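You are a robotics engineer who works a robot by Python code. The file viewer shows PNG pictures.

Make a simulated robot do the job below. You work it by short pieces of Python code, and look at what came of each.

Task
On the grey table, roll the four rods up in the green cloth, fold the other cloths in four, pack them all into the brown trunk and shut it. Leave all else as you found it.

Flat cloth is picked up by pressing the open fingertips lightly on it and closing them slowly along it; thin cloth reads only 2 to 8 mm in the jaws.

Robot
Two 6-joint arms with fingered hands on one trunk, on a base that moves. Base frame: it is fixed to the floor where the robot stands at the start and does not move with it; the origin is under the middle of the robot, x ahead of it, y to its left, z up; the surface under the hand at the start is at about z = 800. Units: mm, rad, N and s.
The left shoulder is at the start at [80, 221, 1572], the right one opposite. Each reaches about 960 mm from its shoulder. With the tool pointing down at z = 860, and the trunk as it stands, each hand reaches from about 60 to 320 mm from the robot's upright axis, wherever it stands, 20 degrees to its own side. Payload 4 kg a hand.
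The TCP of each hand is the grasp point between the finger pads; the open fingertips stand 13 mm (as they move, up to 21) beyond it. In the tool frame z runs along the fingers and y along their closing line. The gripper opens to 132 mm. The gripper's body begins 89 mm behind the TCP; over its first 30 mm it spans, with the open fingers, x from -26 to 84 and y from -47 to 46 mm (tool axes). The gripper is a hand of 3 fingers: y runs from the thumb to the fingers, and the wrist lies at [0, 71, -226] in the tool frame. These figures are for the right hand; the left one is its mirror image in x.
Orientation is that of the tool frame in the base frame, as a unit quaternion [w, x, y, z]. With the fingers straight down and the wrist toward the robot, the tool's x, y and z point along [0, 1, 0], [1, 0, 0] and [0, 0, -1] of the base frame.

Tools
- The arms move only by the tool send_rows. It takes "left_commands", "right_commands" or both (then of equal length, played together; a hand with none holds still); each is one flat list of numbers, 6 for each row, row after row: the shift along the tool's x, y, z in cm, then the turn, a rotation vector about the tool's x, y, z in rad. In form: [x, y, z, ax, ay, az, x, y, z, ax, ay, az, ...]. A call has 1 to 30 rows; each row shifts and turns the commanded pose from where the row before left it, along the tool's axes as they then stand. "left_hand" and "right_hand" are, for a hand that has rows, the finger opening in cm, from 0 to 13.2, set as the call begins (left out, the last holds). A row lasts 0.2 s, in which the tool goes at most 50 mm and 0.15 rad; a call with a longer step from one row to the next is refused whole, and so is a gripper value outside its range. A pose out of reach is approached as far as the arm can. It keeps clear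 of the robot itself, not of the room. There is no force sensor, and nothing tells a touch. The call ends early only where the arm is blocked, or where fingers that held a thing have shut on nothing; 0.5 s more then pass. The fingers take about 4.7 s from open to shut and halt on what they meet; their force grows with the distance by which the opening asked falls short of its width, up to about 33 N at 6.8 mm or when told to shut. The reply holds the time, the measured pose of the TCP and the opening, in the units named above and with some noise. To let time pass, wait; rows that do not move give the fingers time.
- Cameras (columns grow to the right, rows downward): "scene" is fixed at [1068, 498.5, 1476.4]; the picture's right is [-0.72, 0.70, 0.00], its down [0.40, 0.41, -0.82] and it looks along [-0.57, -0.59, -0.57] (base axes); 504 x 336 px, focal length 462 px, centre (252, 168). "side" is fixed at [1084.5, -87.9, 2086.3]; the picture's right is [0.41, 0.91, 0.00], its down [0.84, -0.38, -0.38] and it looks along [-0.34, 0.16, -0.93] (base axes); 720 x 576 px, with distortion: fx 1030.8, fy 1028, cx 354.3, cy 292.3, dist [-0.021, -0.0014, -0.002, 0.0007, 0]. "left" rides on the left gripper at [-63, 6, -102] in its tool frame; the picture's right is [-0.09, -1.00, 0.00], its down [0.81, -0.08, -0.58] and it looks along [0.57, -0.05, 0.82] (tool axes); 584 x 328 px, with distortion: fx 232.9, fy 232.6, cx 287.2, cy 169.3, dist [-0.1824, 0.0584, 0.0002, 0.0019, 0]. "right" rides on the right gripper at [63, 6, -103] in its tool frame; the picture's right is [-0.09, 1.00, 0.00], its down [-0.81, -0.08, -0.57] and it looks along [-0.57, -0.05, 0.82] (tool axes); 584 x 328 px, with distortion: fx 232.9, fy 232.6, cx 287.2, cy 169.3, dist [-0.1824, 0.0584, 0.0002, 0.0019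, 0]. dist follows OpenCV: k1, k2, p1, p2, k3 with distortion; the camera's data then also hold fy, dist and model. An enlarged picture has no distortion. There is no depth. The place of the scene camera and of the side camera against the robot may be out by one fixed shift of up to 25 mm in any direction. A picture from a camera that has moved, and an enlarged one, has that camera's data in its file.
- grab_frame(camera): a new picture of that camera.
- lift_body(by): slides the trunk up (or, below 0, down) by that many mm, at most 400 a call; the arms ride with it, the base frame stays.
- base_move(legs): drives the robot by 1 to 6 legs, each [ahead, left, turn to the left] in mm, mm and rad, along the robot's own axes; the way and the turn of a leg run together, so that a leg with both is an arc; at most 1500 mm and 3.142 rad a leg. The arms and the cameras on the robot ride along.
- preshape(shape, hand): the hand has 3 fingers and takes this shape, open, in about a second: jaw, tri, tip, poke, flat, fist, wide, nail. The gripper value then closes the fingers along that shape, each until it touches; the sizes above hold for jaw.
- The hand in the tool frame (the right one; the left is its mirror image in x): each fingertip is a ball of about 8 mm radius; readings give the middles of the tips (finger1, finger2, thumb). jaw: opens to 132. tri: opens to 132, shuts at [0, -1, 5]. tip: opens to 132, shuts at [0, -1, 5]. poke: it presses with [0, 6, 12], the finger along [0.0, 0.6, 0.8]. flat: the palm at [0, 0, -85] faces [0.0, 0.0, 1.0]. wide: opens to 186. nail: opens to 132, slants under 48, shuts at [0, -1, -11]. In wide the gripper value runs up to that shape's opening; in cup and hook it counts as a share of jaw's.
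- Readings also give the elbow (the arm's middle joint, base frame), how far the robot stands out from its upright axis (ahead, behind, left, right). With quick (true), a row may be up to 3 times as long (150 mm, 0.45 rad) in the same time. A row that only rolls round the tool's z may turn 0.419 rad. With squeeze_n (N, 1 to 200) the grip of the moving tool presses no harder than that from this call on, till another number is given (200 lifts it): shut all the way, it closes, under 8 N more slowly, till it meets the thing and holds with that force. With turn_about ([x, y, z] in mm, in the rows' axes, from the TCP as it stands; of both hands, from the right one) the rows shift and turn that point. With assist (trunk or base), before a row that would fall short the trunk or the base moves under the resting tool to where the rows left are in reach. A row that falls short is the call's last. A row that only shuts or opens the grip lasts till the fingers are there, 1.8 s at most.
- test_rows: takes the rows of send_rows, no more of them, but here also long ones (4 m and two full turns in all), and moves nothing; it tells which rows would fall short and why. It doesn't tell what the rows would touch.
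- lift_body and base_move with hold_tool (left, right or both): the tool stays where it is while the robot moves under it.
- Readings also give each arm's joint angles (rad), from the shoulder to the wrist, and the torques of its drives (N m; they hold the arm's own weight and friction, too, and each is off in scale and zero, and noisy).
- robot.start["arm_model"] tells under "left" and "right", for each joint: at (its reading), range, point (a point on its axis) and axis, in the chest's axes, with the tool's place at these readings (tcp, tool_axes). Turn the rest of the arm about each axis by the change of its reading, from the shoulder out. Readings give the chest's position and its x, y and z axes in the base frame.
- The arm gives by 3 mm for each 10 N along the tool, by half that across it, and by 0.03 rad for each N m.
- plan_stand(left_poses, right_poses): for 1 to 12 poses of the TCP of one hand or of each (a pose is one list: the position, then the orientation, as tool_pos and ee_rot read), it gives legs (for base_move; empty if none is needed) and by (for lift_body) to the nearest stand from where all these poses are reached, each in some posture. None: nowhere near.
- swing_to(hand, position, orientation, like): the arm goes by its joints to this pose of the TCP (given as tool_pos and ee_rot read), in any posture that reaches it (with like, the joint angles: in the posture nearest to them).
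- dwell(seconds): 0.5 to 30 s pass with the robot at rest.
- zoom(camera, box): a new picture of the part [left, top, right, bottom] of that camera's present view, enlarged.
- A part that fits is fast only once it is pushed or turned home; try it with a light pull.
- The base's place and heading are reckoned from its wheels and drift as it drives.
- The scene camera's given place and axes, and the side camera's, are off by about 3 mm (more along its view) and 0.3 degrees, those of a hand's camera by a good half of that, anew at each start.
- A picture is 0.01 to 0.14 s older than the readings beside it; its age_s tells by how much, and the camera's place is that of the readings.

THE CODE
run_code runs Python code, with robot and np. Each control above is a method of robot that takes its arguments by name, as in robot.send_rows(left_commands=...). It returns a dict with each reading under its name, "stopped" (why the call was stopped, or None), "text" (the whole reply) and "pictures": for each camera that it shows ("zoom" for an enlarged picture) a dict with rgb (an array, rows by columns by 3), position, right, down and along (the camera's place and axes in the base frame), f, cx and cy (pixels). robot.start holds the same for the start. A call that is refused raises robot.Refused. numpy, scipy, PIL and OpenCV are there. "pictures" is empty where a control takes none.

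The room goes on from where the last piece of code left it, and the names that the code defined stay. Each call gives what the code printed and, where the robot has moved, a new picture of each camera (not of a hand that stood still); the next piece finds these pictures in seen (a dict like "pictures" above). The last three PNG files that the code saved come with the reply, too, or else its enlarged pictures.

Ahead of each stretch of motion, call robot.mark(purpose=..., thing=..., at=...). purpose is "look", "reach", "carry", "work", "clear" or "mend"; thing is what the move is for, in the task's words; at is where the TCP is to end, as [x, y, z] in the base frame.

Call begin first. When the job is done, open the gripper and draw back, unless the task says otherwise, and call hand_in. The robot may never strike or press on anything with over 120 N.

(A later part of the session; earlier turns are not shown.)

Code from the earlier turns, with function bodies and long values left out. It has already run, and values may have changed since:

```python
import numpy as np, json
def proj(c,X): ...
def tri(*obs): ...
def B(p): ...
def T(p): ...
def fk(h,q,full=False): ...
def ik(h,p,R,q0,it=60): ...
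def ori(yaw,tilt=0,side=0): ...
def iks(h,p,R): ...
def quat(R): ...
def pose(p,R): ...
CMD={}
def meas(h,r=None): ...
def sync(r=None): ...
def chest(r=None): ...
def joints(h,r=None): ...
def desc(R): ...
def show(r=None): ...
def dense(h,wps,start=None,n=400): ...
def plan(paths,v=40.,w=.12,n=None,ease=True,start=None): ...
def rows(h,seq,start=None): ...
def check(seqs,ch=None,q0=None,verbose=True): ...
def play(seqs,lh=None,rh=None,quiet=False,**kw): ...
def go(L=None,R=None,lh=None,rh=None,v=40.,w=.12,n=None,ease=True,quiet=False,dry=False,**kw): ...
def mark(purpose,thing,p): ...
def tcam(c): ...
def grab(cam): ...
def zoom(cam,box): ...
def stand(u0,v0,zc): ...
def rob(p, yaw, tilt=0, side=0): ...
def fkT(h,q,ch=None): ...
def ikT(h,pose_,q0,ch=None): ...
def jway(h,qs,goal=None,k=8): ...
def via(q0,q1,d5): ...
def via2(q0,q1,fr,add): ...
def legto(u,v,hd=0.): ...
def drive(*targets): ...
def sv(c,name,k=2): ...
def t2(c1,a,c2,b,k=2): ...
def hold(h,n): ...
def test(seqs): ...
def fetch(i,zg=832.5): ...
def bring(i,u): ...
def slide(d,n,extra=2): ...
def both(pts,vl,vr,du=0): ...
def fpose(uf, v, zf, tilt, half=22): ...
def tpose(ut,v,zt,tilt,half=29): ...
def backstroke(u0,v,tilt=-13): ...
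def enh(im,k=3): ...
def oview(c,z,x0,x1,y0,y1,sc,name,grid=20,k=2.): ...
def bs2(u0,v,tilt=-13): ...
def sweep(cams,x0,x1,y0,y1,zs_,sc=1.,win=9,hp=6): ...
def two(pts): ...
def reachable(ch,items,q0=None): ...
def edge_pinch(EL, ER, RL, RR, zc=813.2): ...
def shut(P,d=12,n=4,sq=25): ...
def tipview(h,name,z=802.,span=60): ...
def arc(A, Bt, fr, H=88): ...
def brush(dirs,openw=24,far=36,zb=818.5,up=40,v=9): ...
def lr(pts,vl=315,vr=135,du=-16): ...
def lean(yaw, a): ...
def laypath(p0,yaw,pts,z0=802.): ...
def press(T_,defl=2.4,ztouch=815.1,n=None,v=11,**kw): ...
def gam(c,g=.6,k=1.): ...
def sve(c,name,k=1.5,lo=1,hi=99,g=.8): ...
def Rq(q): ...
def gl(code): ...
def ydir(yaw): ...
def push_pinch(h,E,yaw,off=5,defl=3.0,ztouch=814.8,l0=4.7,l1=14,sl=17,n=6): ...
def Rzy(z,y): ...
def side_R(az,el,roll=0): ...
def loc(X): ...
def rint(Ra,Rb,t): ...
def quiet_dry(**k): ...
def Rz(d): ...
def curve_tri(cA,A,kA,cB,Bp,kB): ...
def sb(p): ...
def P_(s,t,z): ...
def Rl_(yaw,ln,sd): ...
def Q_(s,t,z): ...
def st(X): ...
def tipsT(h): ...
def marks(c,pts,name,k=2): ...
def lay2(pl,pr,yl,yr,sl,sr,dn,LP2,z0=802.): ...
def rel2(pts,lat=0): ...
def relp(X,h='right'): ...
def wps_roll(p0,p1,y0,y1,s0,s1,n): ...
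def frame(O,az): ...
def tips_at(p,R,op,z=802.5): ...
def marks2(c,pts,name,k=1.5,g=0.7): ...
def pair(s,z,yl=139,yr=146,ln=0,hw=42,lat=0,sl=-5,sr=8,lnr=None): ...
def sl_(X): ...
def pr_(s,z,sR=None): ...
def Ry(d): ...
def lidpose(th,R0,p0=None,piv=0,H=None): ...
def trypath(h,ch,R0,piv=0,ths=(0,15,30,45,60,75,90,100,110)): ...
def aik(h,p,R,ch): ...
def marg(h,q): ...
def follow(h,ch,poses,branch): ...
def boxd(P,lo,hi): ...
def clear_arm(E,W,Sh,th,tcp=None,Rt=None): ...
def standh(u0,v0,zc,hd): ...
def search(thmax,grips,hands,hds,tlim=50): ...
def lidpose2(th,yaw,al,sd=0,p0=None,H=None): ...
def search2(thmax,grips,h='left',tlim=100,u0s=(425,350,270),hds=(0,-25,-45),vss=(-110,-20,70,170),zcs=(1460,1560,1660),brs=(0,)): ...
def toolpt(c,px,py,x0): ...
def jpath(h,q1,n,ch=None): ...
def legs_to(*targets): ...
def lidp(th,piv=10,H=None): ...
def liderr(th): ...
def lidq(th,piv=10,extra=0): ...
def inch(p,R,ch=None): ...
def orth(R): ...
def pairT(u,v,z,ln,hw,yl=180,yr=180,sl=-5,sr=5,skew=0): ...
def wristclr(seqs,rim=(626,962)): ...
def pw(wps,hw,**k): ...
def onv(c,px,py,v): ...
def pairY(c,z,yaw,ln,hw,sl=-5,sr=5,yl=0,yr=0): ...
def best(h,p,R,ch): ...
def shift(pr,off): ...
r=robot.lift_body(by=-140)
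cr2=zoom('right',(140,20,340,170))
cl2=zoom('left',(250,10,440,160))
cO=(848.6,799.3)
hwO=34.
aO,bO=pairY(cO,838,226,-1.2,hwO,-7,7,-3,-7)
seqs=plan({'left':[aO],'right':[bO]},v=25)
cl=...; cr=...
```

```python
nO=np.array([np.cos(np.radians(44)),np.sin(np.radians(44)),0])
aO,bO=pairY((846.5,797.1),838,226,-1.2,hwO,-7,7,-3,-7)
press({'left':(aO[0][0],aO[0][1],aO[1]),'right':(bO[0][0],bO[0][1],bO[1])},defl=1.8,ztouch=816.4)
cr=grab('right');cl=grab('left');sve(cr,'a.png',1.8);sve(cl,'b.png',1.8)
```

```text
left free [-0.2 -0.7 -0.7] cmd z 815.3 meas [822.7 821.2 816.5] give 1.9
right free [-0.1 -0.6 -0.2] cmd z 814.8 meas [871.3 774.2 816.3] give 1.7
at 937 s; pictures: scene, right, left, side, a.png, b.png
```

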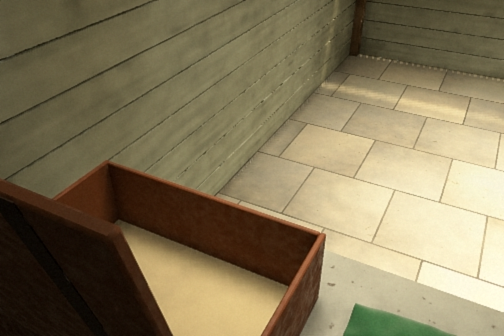

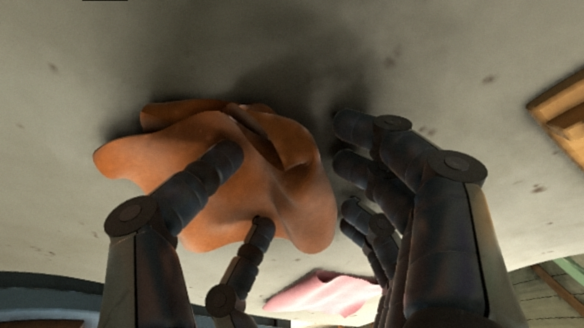

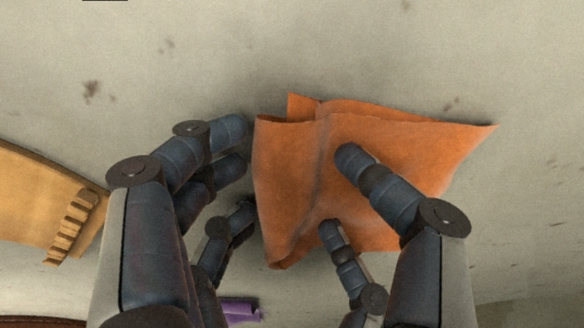

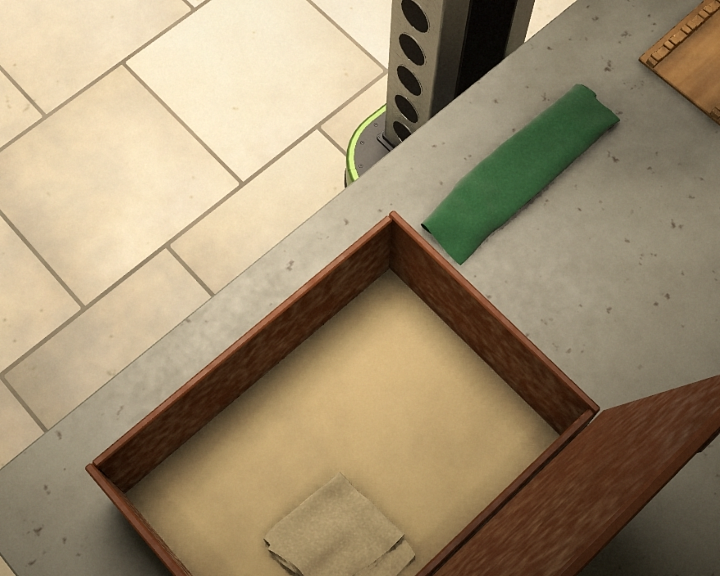

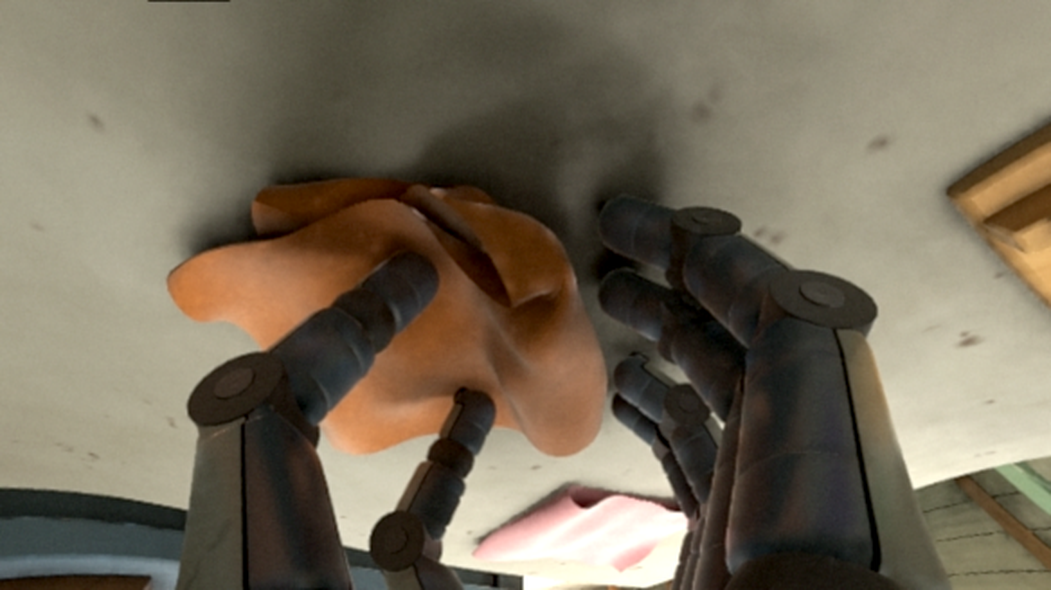

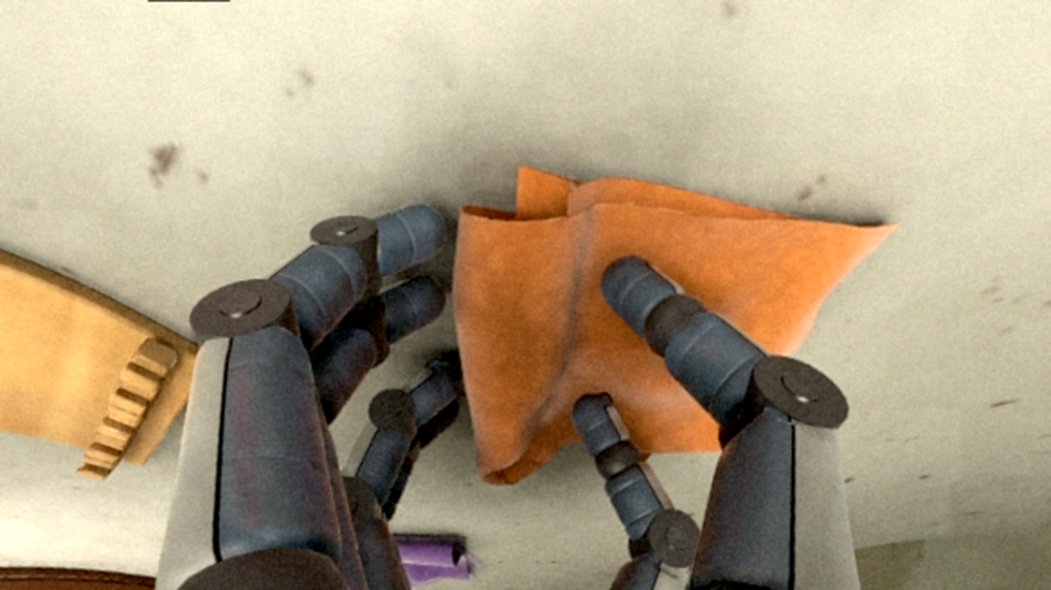

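```python
d={h:-22*np.r_[CMD[h][1][:2,1]/np.linalg.norm(CMD[h][1][:2,1]),0] for h in CMD}
print(d)
play(slide(d,8,2),lh=0,rh=0,squeeze_n=25)
cr=grab('right');cl=grab('left');sve(cr,'a.png',1.8);sve(cl,'b.png',1.8)
```

```text
{'left': array([16.10894388, 14.98338837, -0.        ]), 'right': array([17.07950274, 13.86688813, -0.        ])}
t 939.6 stopped None
  left [837.6 835.5 817. ] yaw -137 tilt 4 side -6 err [-0.8 -0.9  1.7] open 2.5 tips [[-12.1, 5.7, 6.3], [12.0, 8.1, 5.6], [-0.6, -12.5, 4.5]] q [ 0.36 -0.23  1.85 -0.19 -0.95 -2.65]
  right [887.9 787.9 817.2] yaw -141 tilt -5 side 5 err [-0.2 -0.1  2.4] open 0.0 tips [[11.6, 5.1, 6.2], [-11.9, 7.1, 7.0], [-0.6, -10.1, 5.6]] q [-0.91  0.66  0.65 -0.09 -0.63 -2.82]
at 940 s; pictures: scene, right, left, side, a.png, b.png
```

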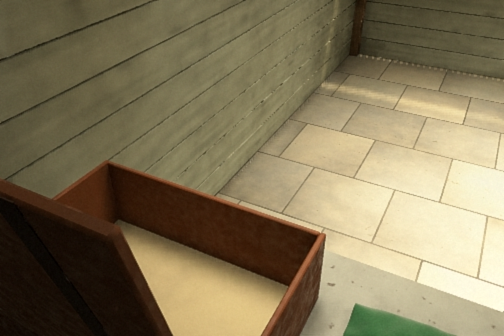

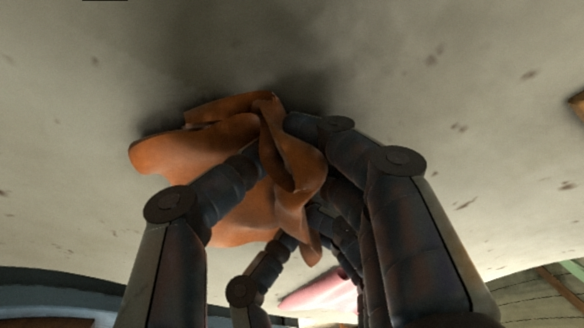

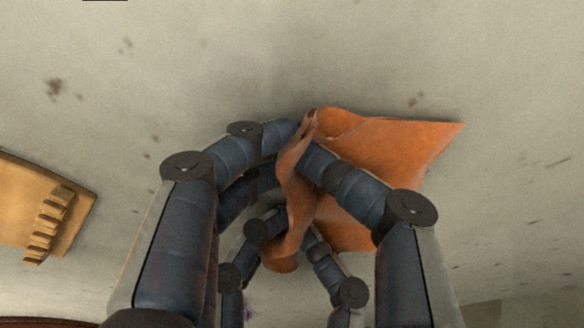

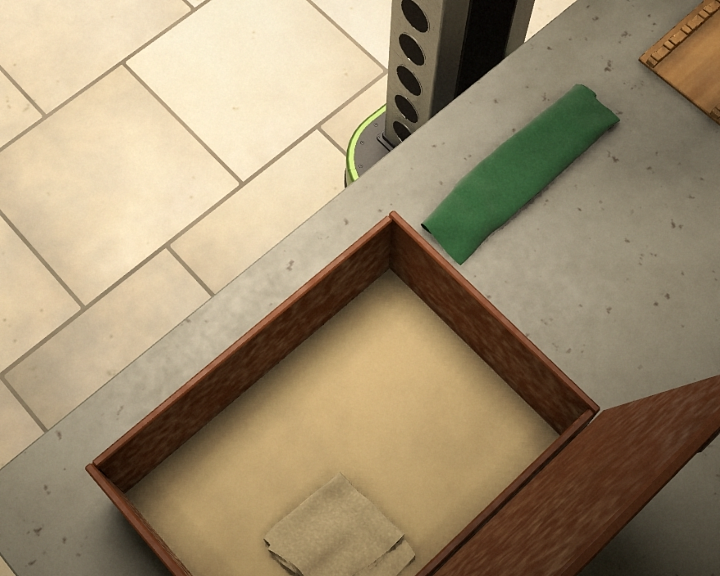

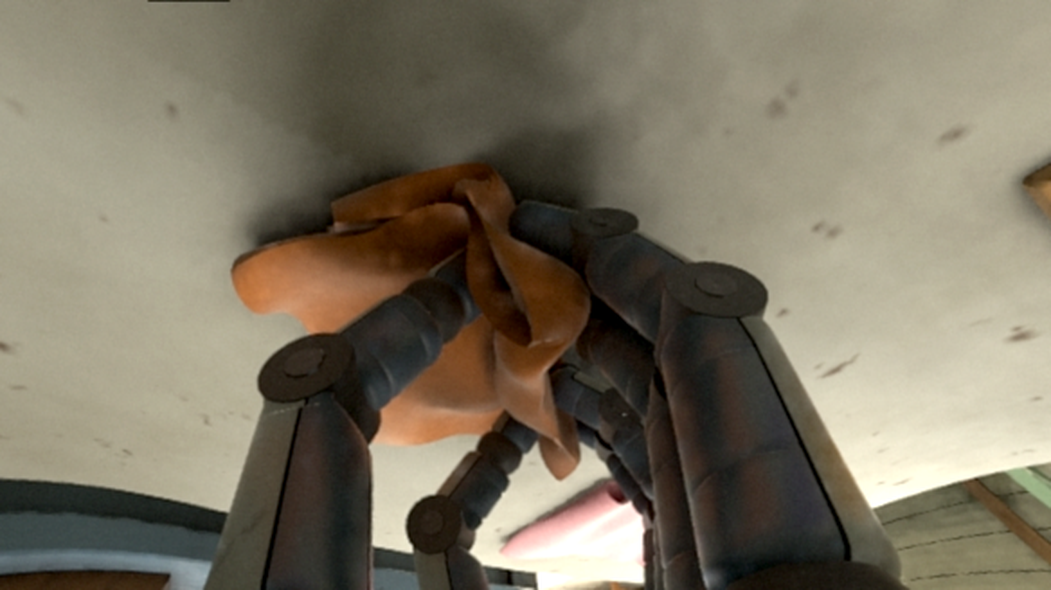

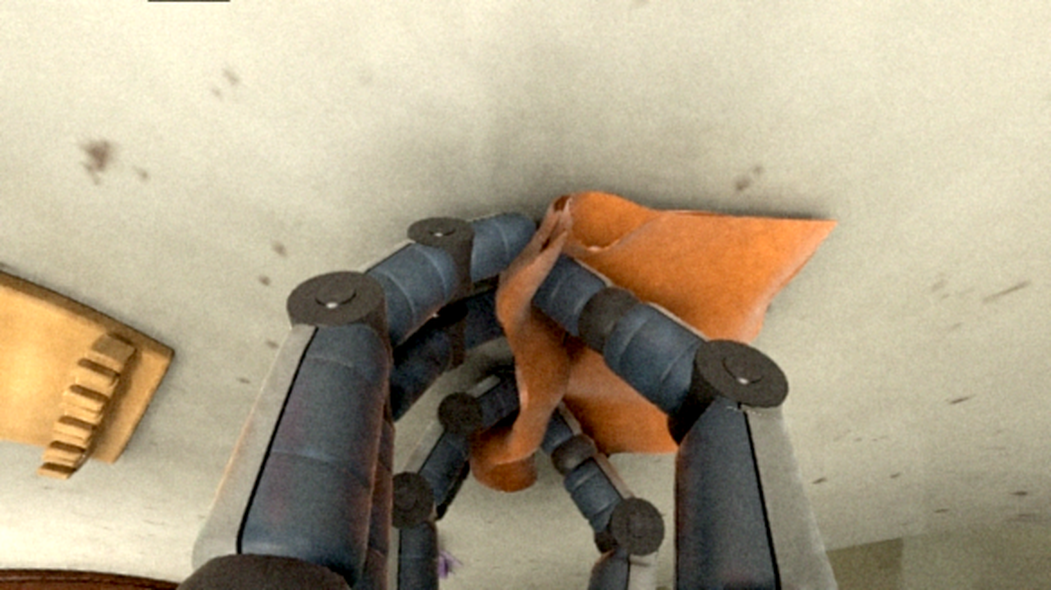

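```python
mark('carry','orange cloth',(820,-158,838))
cO2=(CMD['left'][0]+CMD['right'][0])[:2]/2;print(cO2)
W=[pairY(cO2+8*nO[:2],850,226,2,hwO,-7,7,-3,-7),pairY(cO2+16*nO[:2],925,225,8,hwO,-7,7,-3,-7)]
seqs=plan({'left':[w[0] for w in W],'right':[w[1] for w in W]},v=12)
check(seqs)
if test(seqs):
    play(seqs)
    cr=grab('right');cl=grab('left');sve(cr,'a.png',1.8);sve(cl,'b.png',1.8)
```

```text
[863.26935453 812.16356127]
left 12 rows; ik err 0.0 margins [1.51 0.91 0.43 2.62 0.93 0.33] max dq 0.03 end [ 0.33 -0.25  2.13 -0.24 -1.08 -2.67]
right 12 rows; ik err 0.0 margins [0.95 1.48 0.58 2.73 1.16 0.18] max dq 0.07 end [-0.92  0.53  1.16 -0.13 -0.85 -2.8 ]
every row is in reach
t 943.0 stopped None
  left [850.4 846.4 924.6] yaw -138 tilt 11 side -0 err [-0.4 -0.9 -0.4] open 1.5 tips [[-12.1, 4.6, 4.8], [11.8, 5.8, 3.3], [-0.1, -8.8, 2.8]] q [ 0.33 -0.26  2.15 -0.24 -1.08 -2.68]
  right [898.2 798.4 925.4] yaw -142 tilt 2 side 10 err [-0.6 -0.8  0.4] open 0.0 tips [[12.4, 7.0, 5.3], [-12.1, 6.0, 5.6], [-0.6, -10.1, 5.6]] q [-0.92  0.52  1.19 -0.14 -0.87 -2.79]
at 943 s; pictures: scene, right, left, side, a.png, b.png
```

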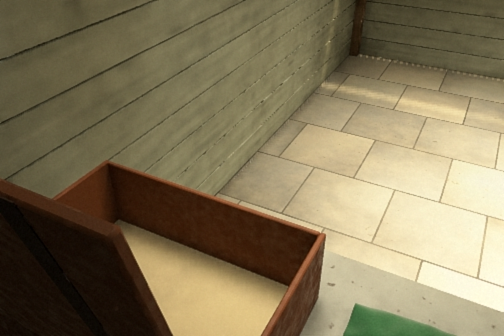

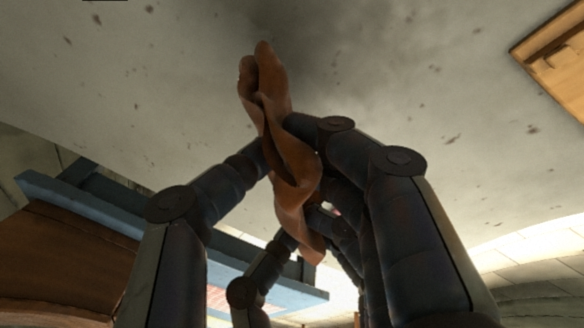

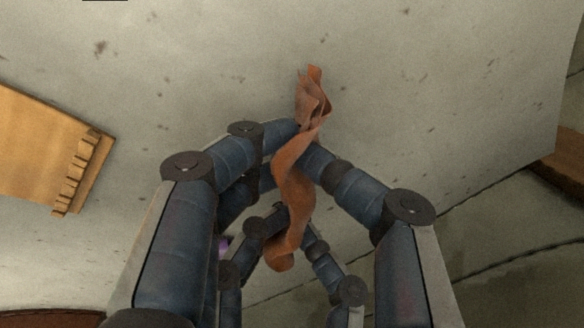

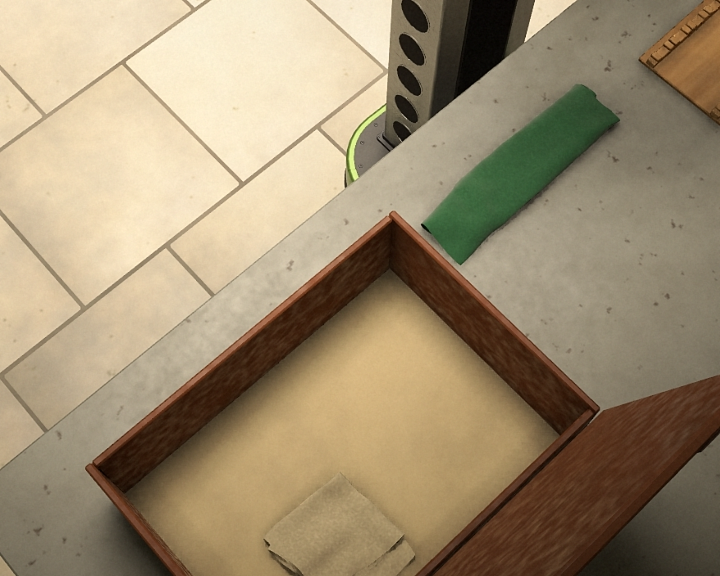

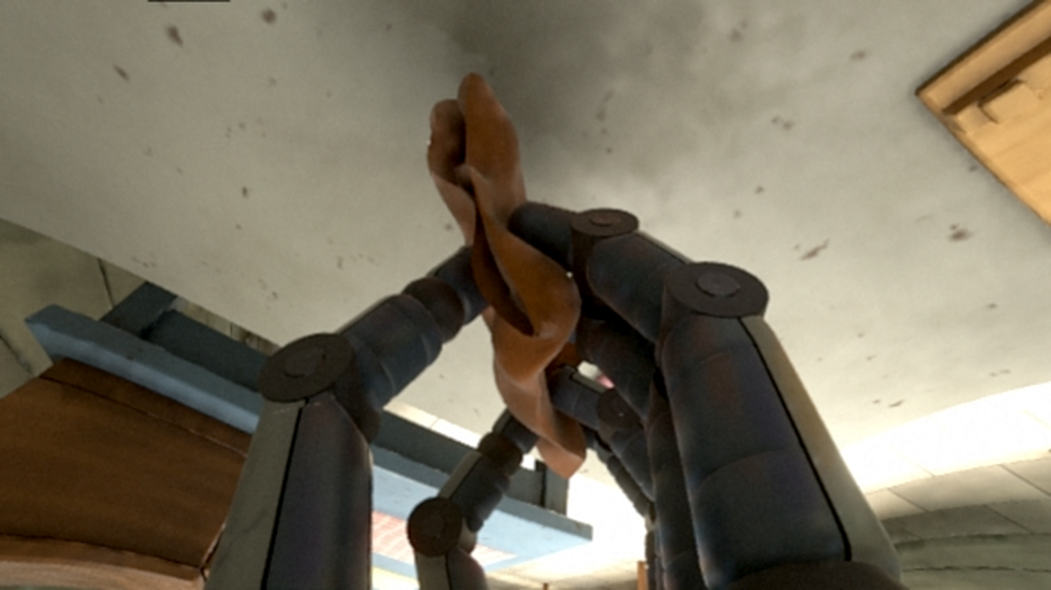

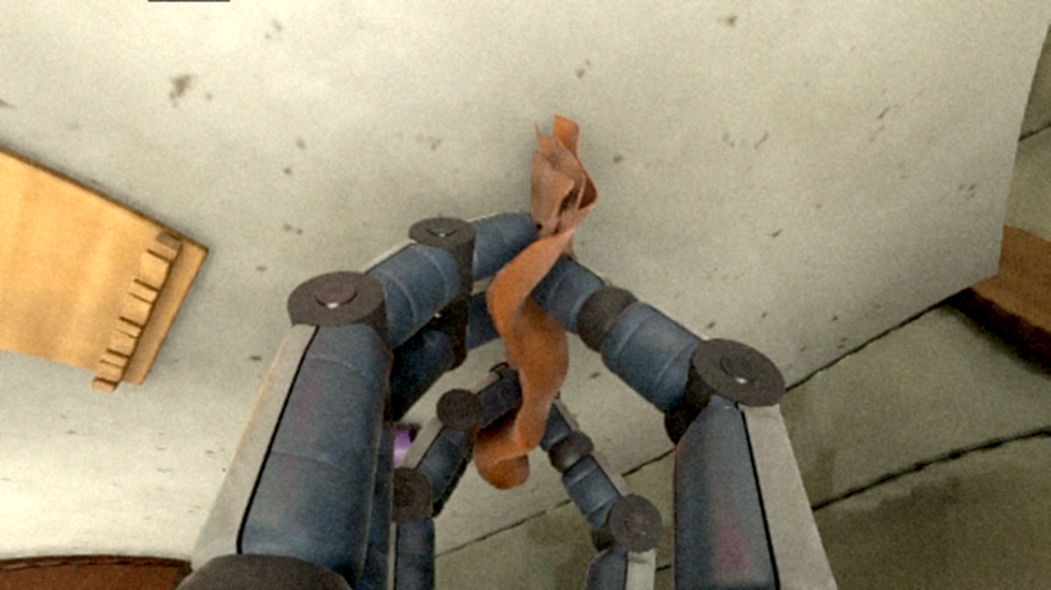

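```python
W=[pairY((884,745),960,214,12,hwO,-7,7,-2,-5.5),pairY((880,660),980,202,16,hwO,-7,7,-1,-4),pairY((872,570),990,190,20,hwO,-7,7,0,-2.5),pairY((866,486),992,180,22,hwO,-7,7,1,-1)]
seqs=plan({'left':[w[0] for w in W],'right':[w[1] for w in W]},v=32,w=.08)
check(seqs)
assert test(seqs)
play(seqs,quiet=True)
r=robot.lift_body(by=140);sync(r)
r=robot.base_move(legs=legs_to((412,-150,0)));sync(r);print(r['stopped'],r['robot x, y, heading']);show(r);print(chest()[0].round(0))
cr=grab('right');cl=grab('left')
oview(cr,815,600,980,-480,20,2,'a.png');oview(cl,815,600,980,-480,20,2,'b.png')
```

```text
left 14 rows; ik err 0.0 margins [1.23 0.84 0.25 2.29 0.9  0.33] max dq 0.09 end [-0.64 -0.23  2.23 -0.58 -1.07 -2.41]
right 14 rows; ik err 0.0 margins [0.96 0.92 0.33 2.29 0.92 0.22] max dq 0.13 end [-0.63 -0.24  2.23 -0.57 -1.06 -2.42]
every row is in reach
None [436.4, -14.4, 0.313]
t 952.7 stopped None
  left [ 859.9 -114.4 1132.2] yaw -178 tilt 22 side -6 err [0. 0. 0.] open 0.0 tips [[-12.3, 5.4, 6.3], [12.3, 6.2, 3.9], [-0.1, -9.0, 3.2]] q [-0.65 -0.24  2.24 -0.58 -1.07 -2.41]
  right [ 860.2 -181.9 1132.2] yaw 177 tilt 22 side 6 err [0. 0. 0.] open 0.0 tips [[12.4, 7.0, 5.3], [-12.1, 6.0, 5.6], [-0.5, -9.9, 4.4]] q [-0.64 -0.25  2.25 -0.58 -1.06 -2.41]
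[ 411. -145. 1578.]
at 953 s; pictures: scene, right, left, side, a.png, b.png
```

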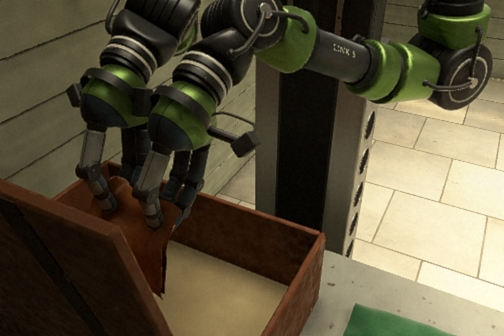

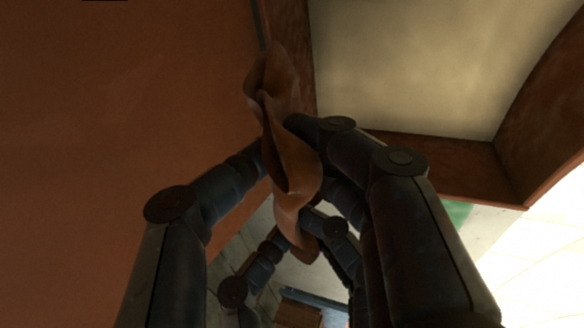

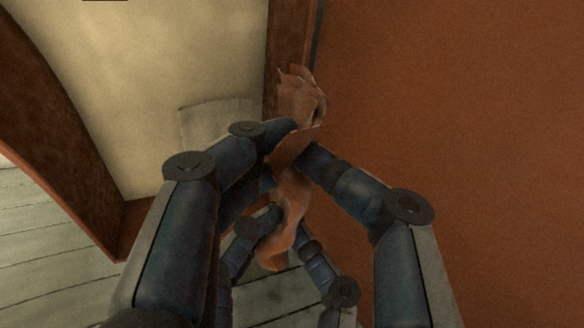

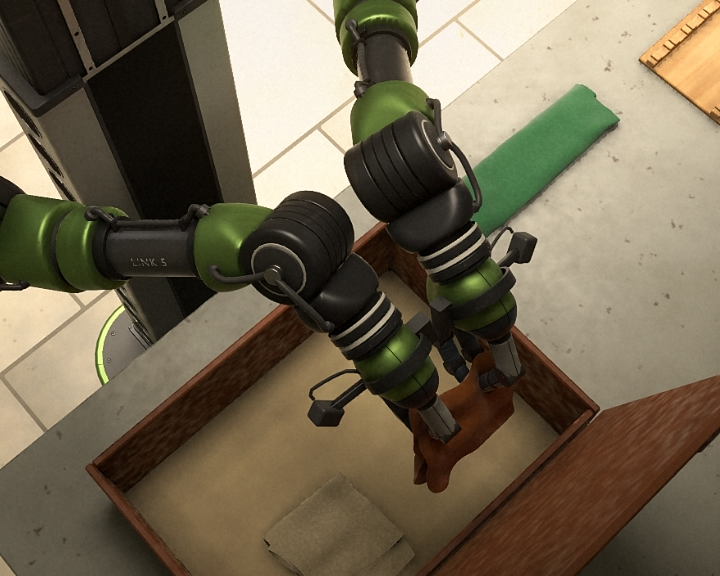

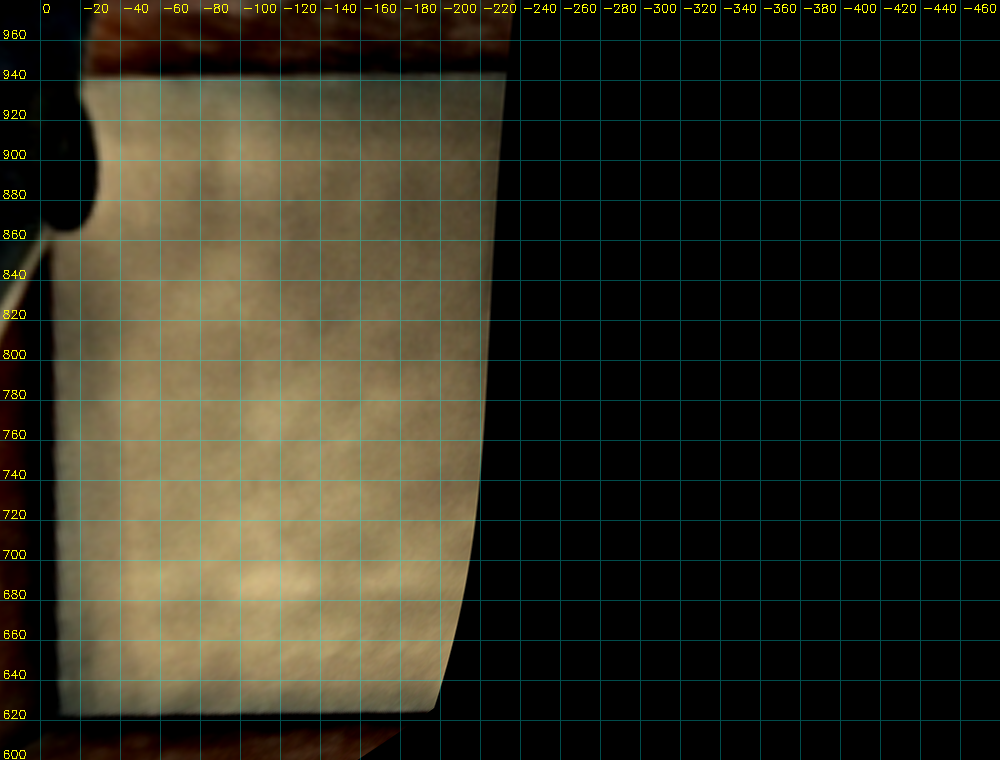

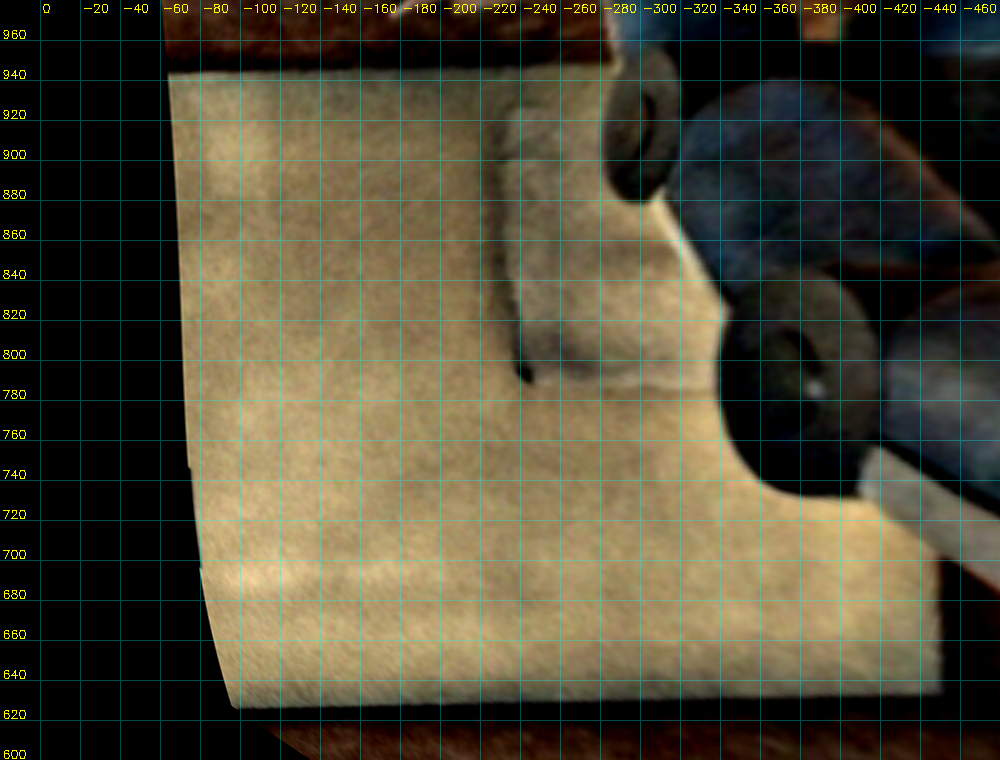

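```python
cs=zoom('scene',(60,160,220,310));sve(cs,'a.png',2.2,g=.6)
cd=zoom('side',(380,330,560,510));sve(cd,'b.png',1.5,g=.6)
cl2=zoom('left',(240,40,380,150));sve(cl2,'c.png',2,g=.6)
print(cs['rgb'].shape,cd['rgb'].shape,cl2['rgb'].shape)
```

```text
(336, 504, 3) (579, 720, 3) (327, 584, 3)
at 953 s; pictures: a.png, b.png, c.png
```

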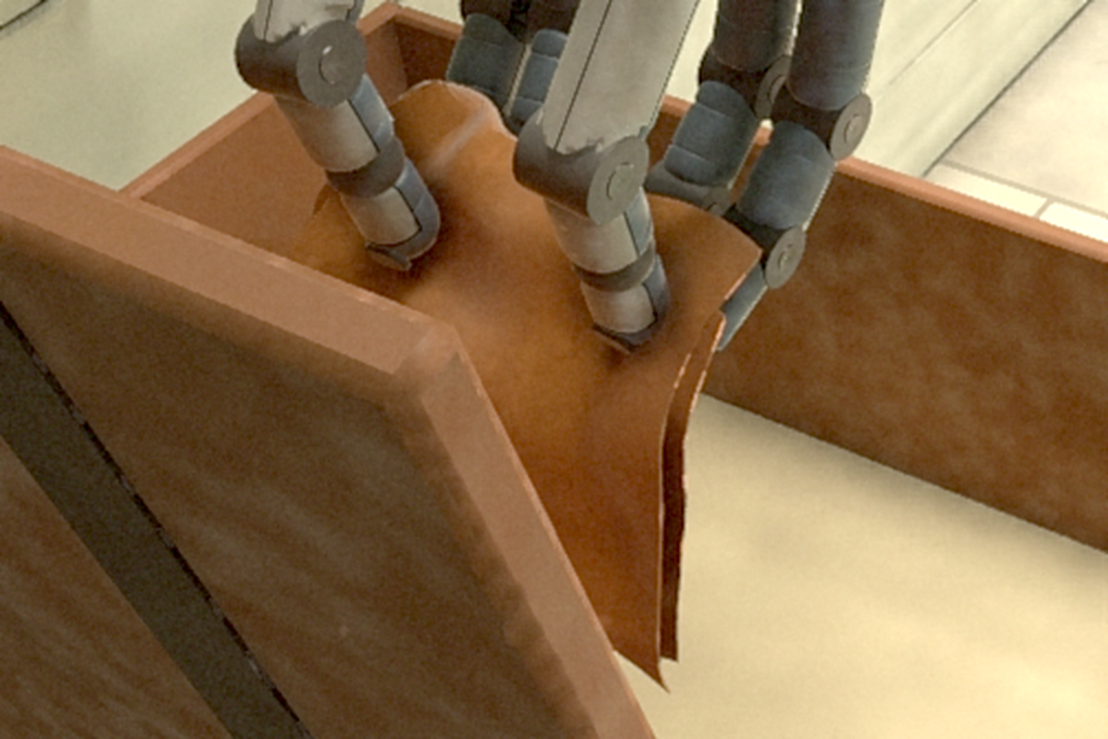

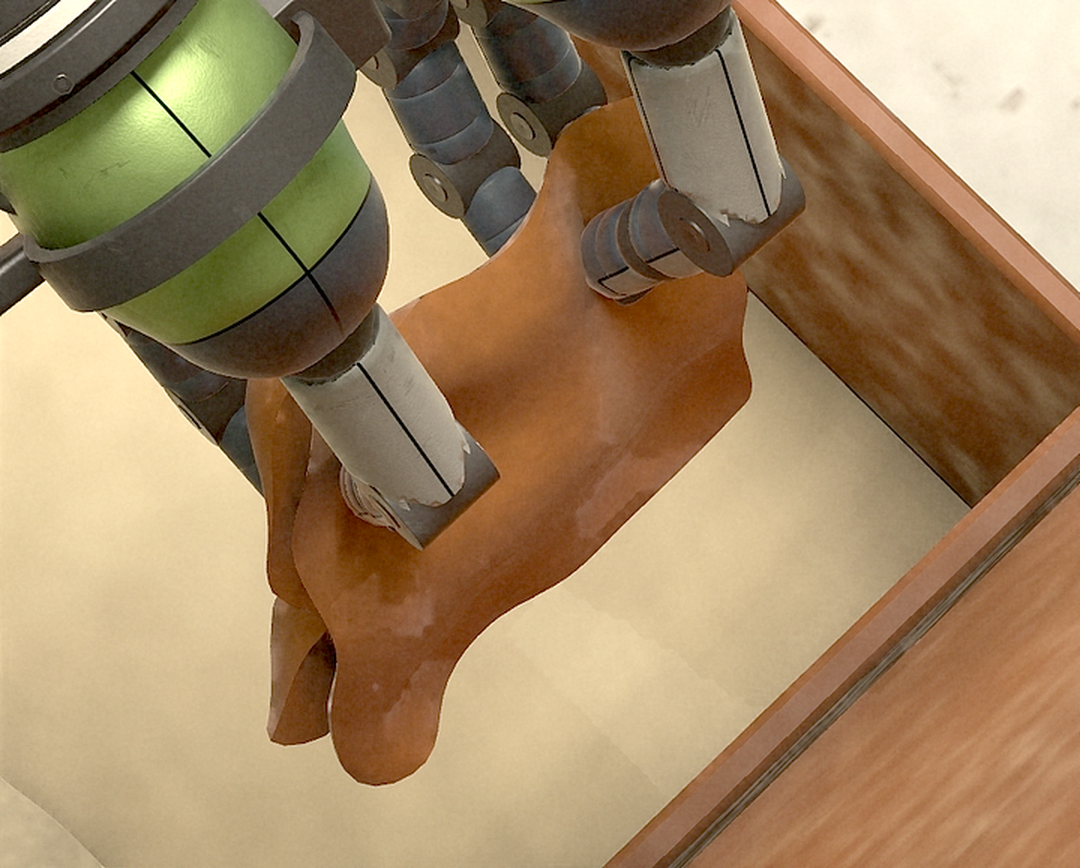

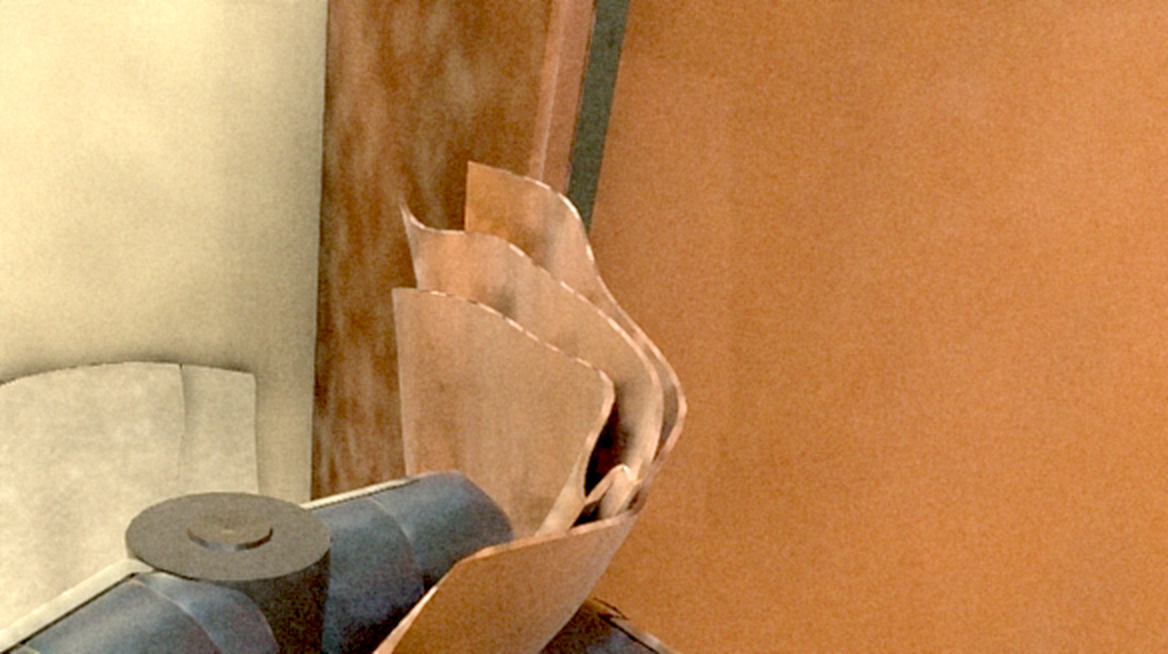

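```python
def pwO(wps,hw=hwO,yl=1,yr=-1,sl=-7,sr=7):
    W=[pairY((u,v),z,180,ln,hw,sl,sr,yl,yr) for u,v,z,ln in wps]
    return {'left':[w[0] for w in W],'right':[w[1] for w in W]}
seqs=plan(pwO([(866,-153,1030,34),(880,-154,945,44),(886,-154,915,46)]),v=22,w=.05)
check(seqs);wristclr(seqs,(620,962))
assert test(seqs)
play(seqs)
cd=zoom('side',(370,380,570,540));sve(cd,'a.png',1.5,g=.7)
cr2=zoom('right',(190,10,390,140));sve(cr2,'b.png',1.8,g=.7)
cl2=zoom('left',(200,20,400,140));sve(cl2,'c.png',1.8,g=.7)
```

```text
left 12 rows; ik err 0.0 margins [1.11 0.83 0.36 0.91 0.97 0.62] max dq 0.18 end [-0.76 -0.19  1.3  -1.96 -0.79 -0.88]
right 12 rows; ik err 0.0 margins [1.15 0.81 0.35 0.86 0.98 0.62] max dq 0.20 end [-0.71 -0.21  1.33 -2.   -0.75 -0.85]
left wrist-rim min 79
right wrist-rim min 79
every row is in reach
t 955.6 stopped None
  left [ 885.8 -121.9  915.4] yaw -176 tilt 46 side -6 err [-0.2 -1.9  0.4] open 0.2 tips [[-12.2, 4.2, 5.2], [12.0, 5.5, 2.9], [-0.1, -9.0, 3.2]] q [-0.76 -0.2   1.32 -1.95 -0.79 -0.88]
  right [ 886.2 -188.5  915.3] yaw 175 tilt 46 side 6 err [ 0.2 -0.5  0.3] open 0.0 tips [[12.4, 4.9, 5.3], [-12.1, 6.0, 5.6], [-0.5, -9.9, 4.4]] q [-0.72 -0.22  1.34 -1.99 -0.76 -0.86]
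at 956 s; pictures: scene, right, left, side, a.png, b.png, c.png
```

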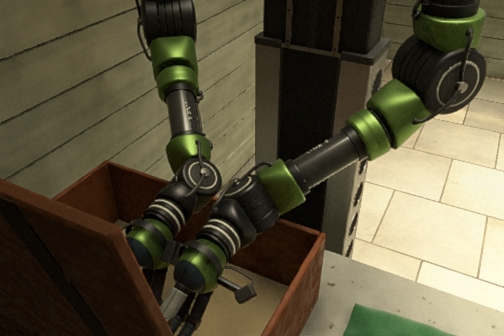

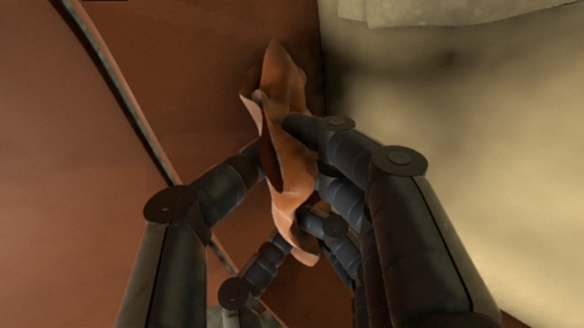

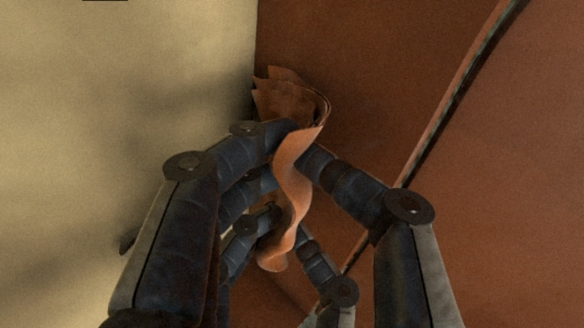

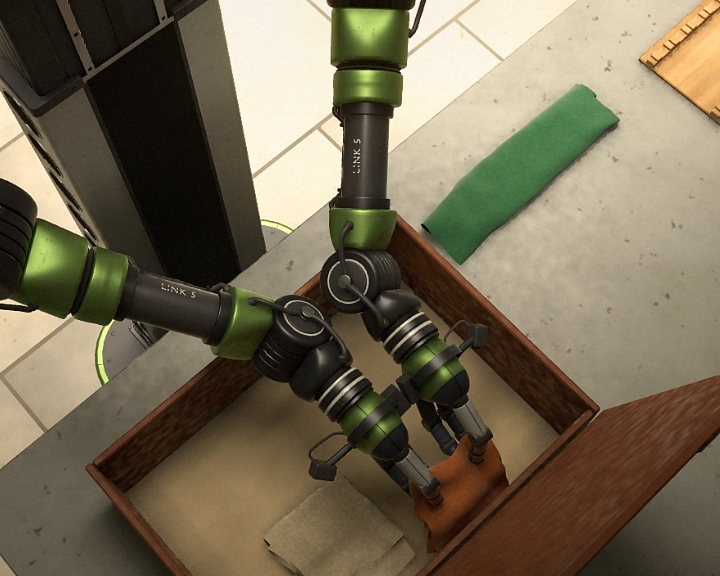

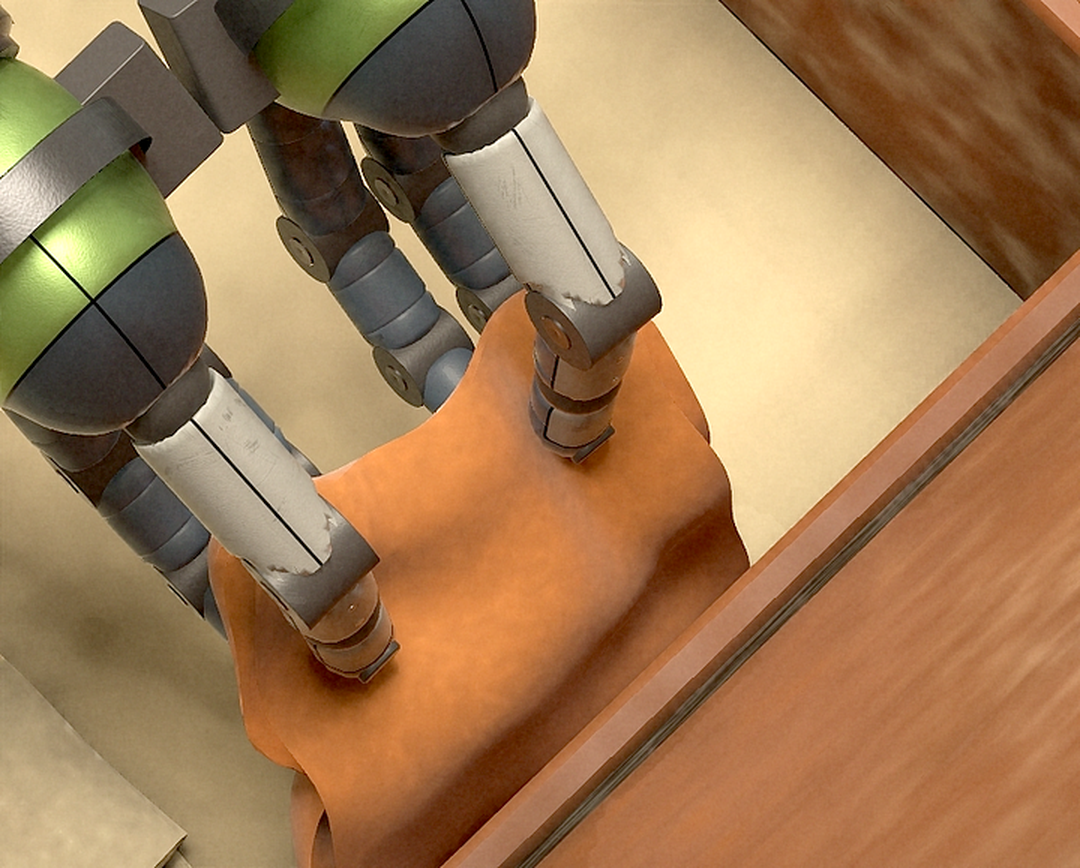

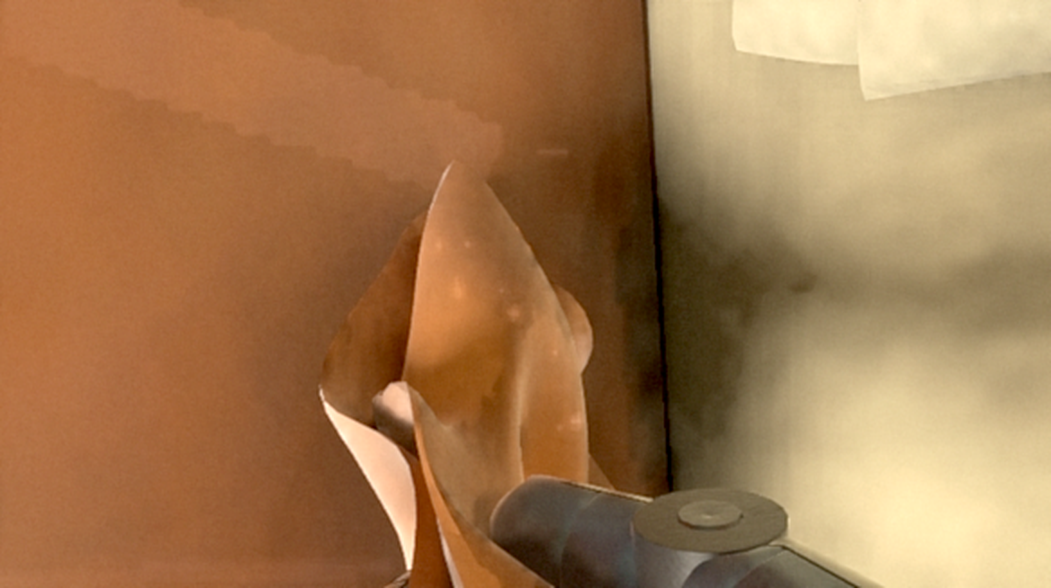

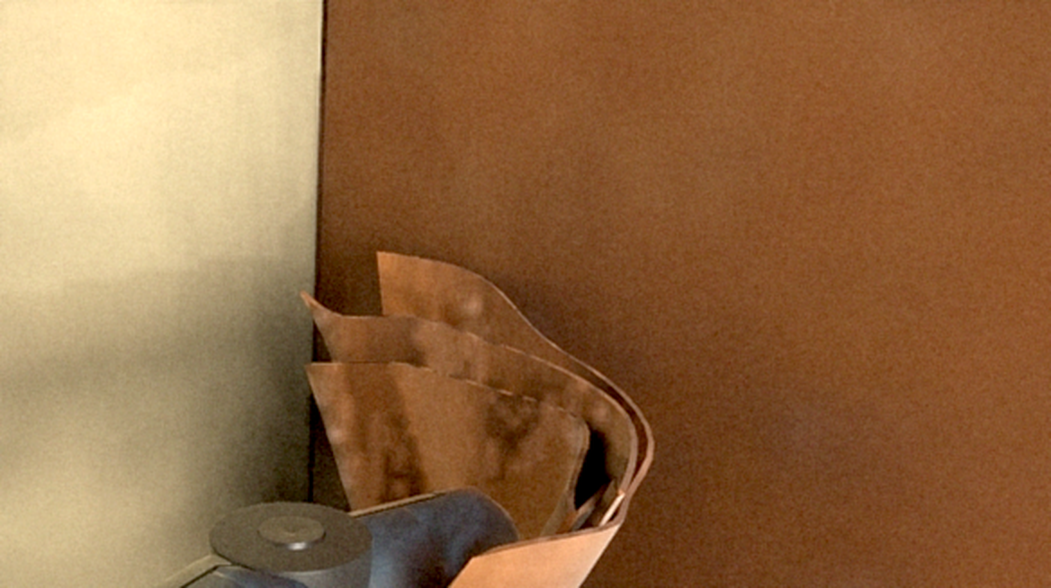

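```python
seqs=plan(pwO([(874,-154,892,44),(864,-154,872,38)]),v=9,w=.04)
wristclr(seqs,(620,962))
assert test(seqs)
play(seqs)
cd=zoom('side',(370,380,570,540));sve(cd,'a.png',1.5,g=.7)
cr2=zoom('right',(170,10,390,150));sve(cr2,'b.png',1.8,g=.7)
cl2=zoom('left',(200,20,420,160));sve(cl2,'c.png',1.8,g=.7)
```

```text
left wrist-rim min 63
right wrist-rim min 63
every row is in reach
t 957.7 stopped None
  left [ 864.1 -121.8  872.3] yaw -176 tilt 38 side -6 err [ 0.1 -1.8  0.3] open 0.2 tips [[-12.2, 4.2, 5.2], [12.0, 5.5, 2.9], [0.7, -7.7, 3.0]] q [-0.78 -0.18  1.25 -1.83 -0.74 -0.93]
  right [ 864.3 -188.6  872.2] yaw 176 tilt 38 side 6 err [ 0.3 -0.6  0.2] open 0.0 tips [[12.4, 4.9, 5.3], [-12.1, 6.0, 5.6], [-0.5, -9.9, 4.4]] q [-0.73 -0.21  1.28 -1.87 -0.7  -0.9 ]
at 958 s; pictures: scene, right, left, side, a.png, b.png, c.png
```

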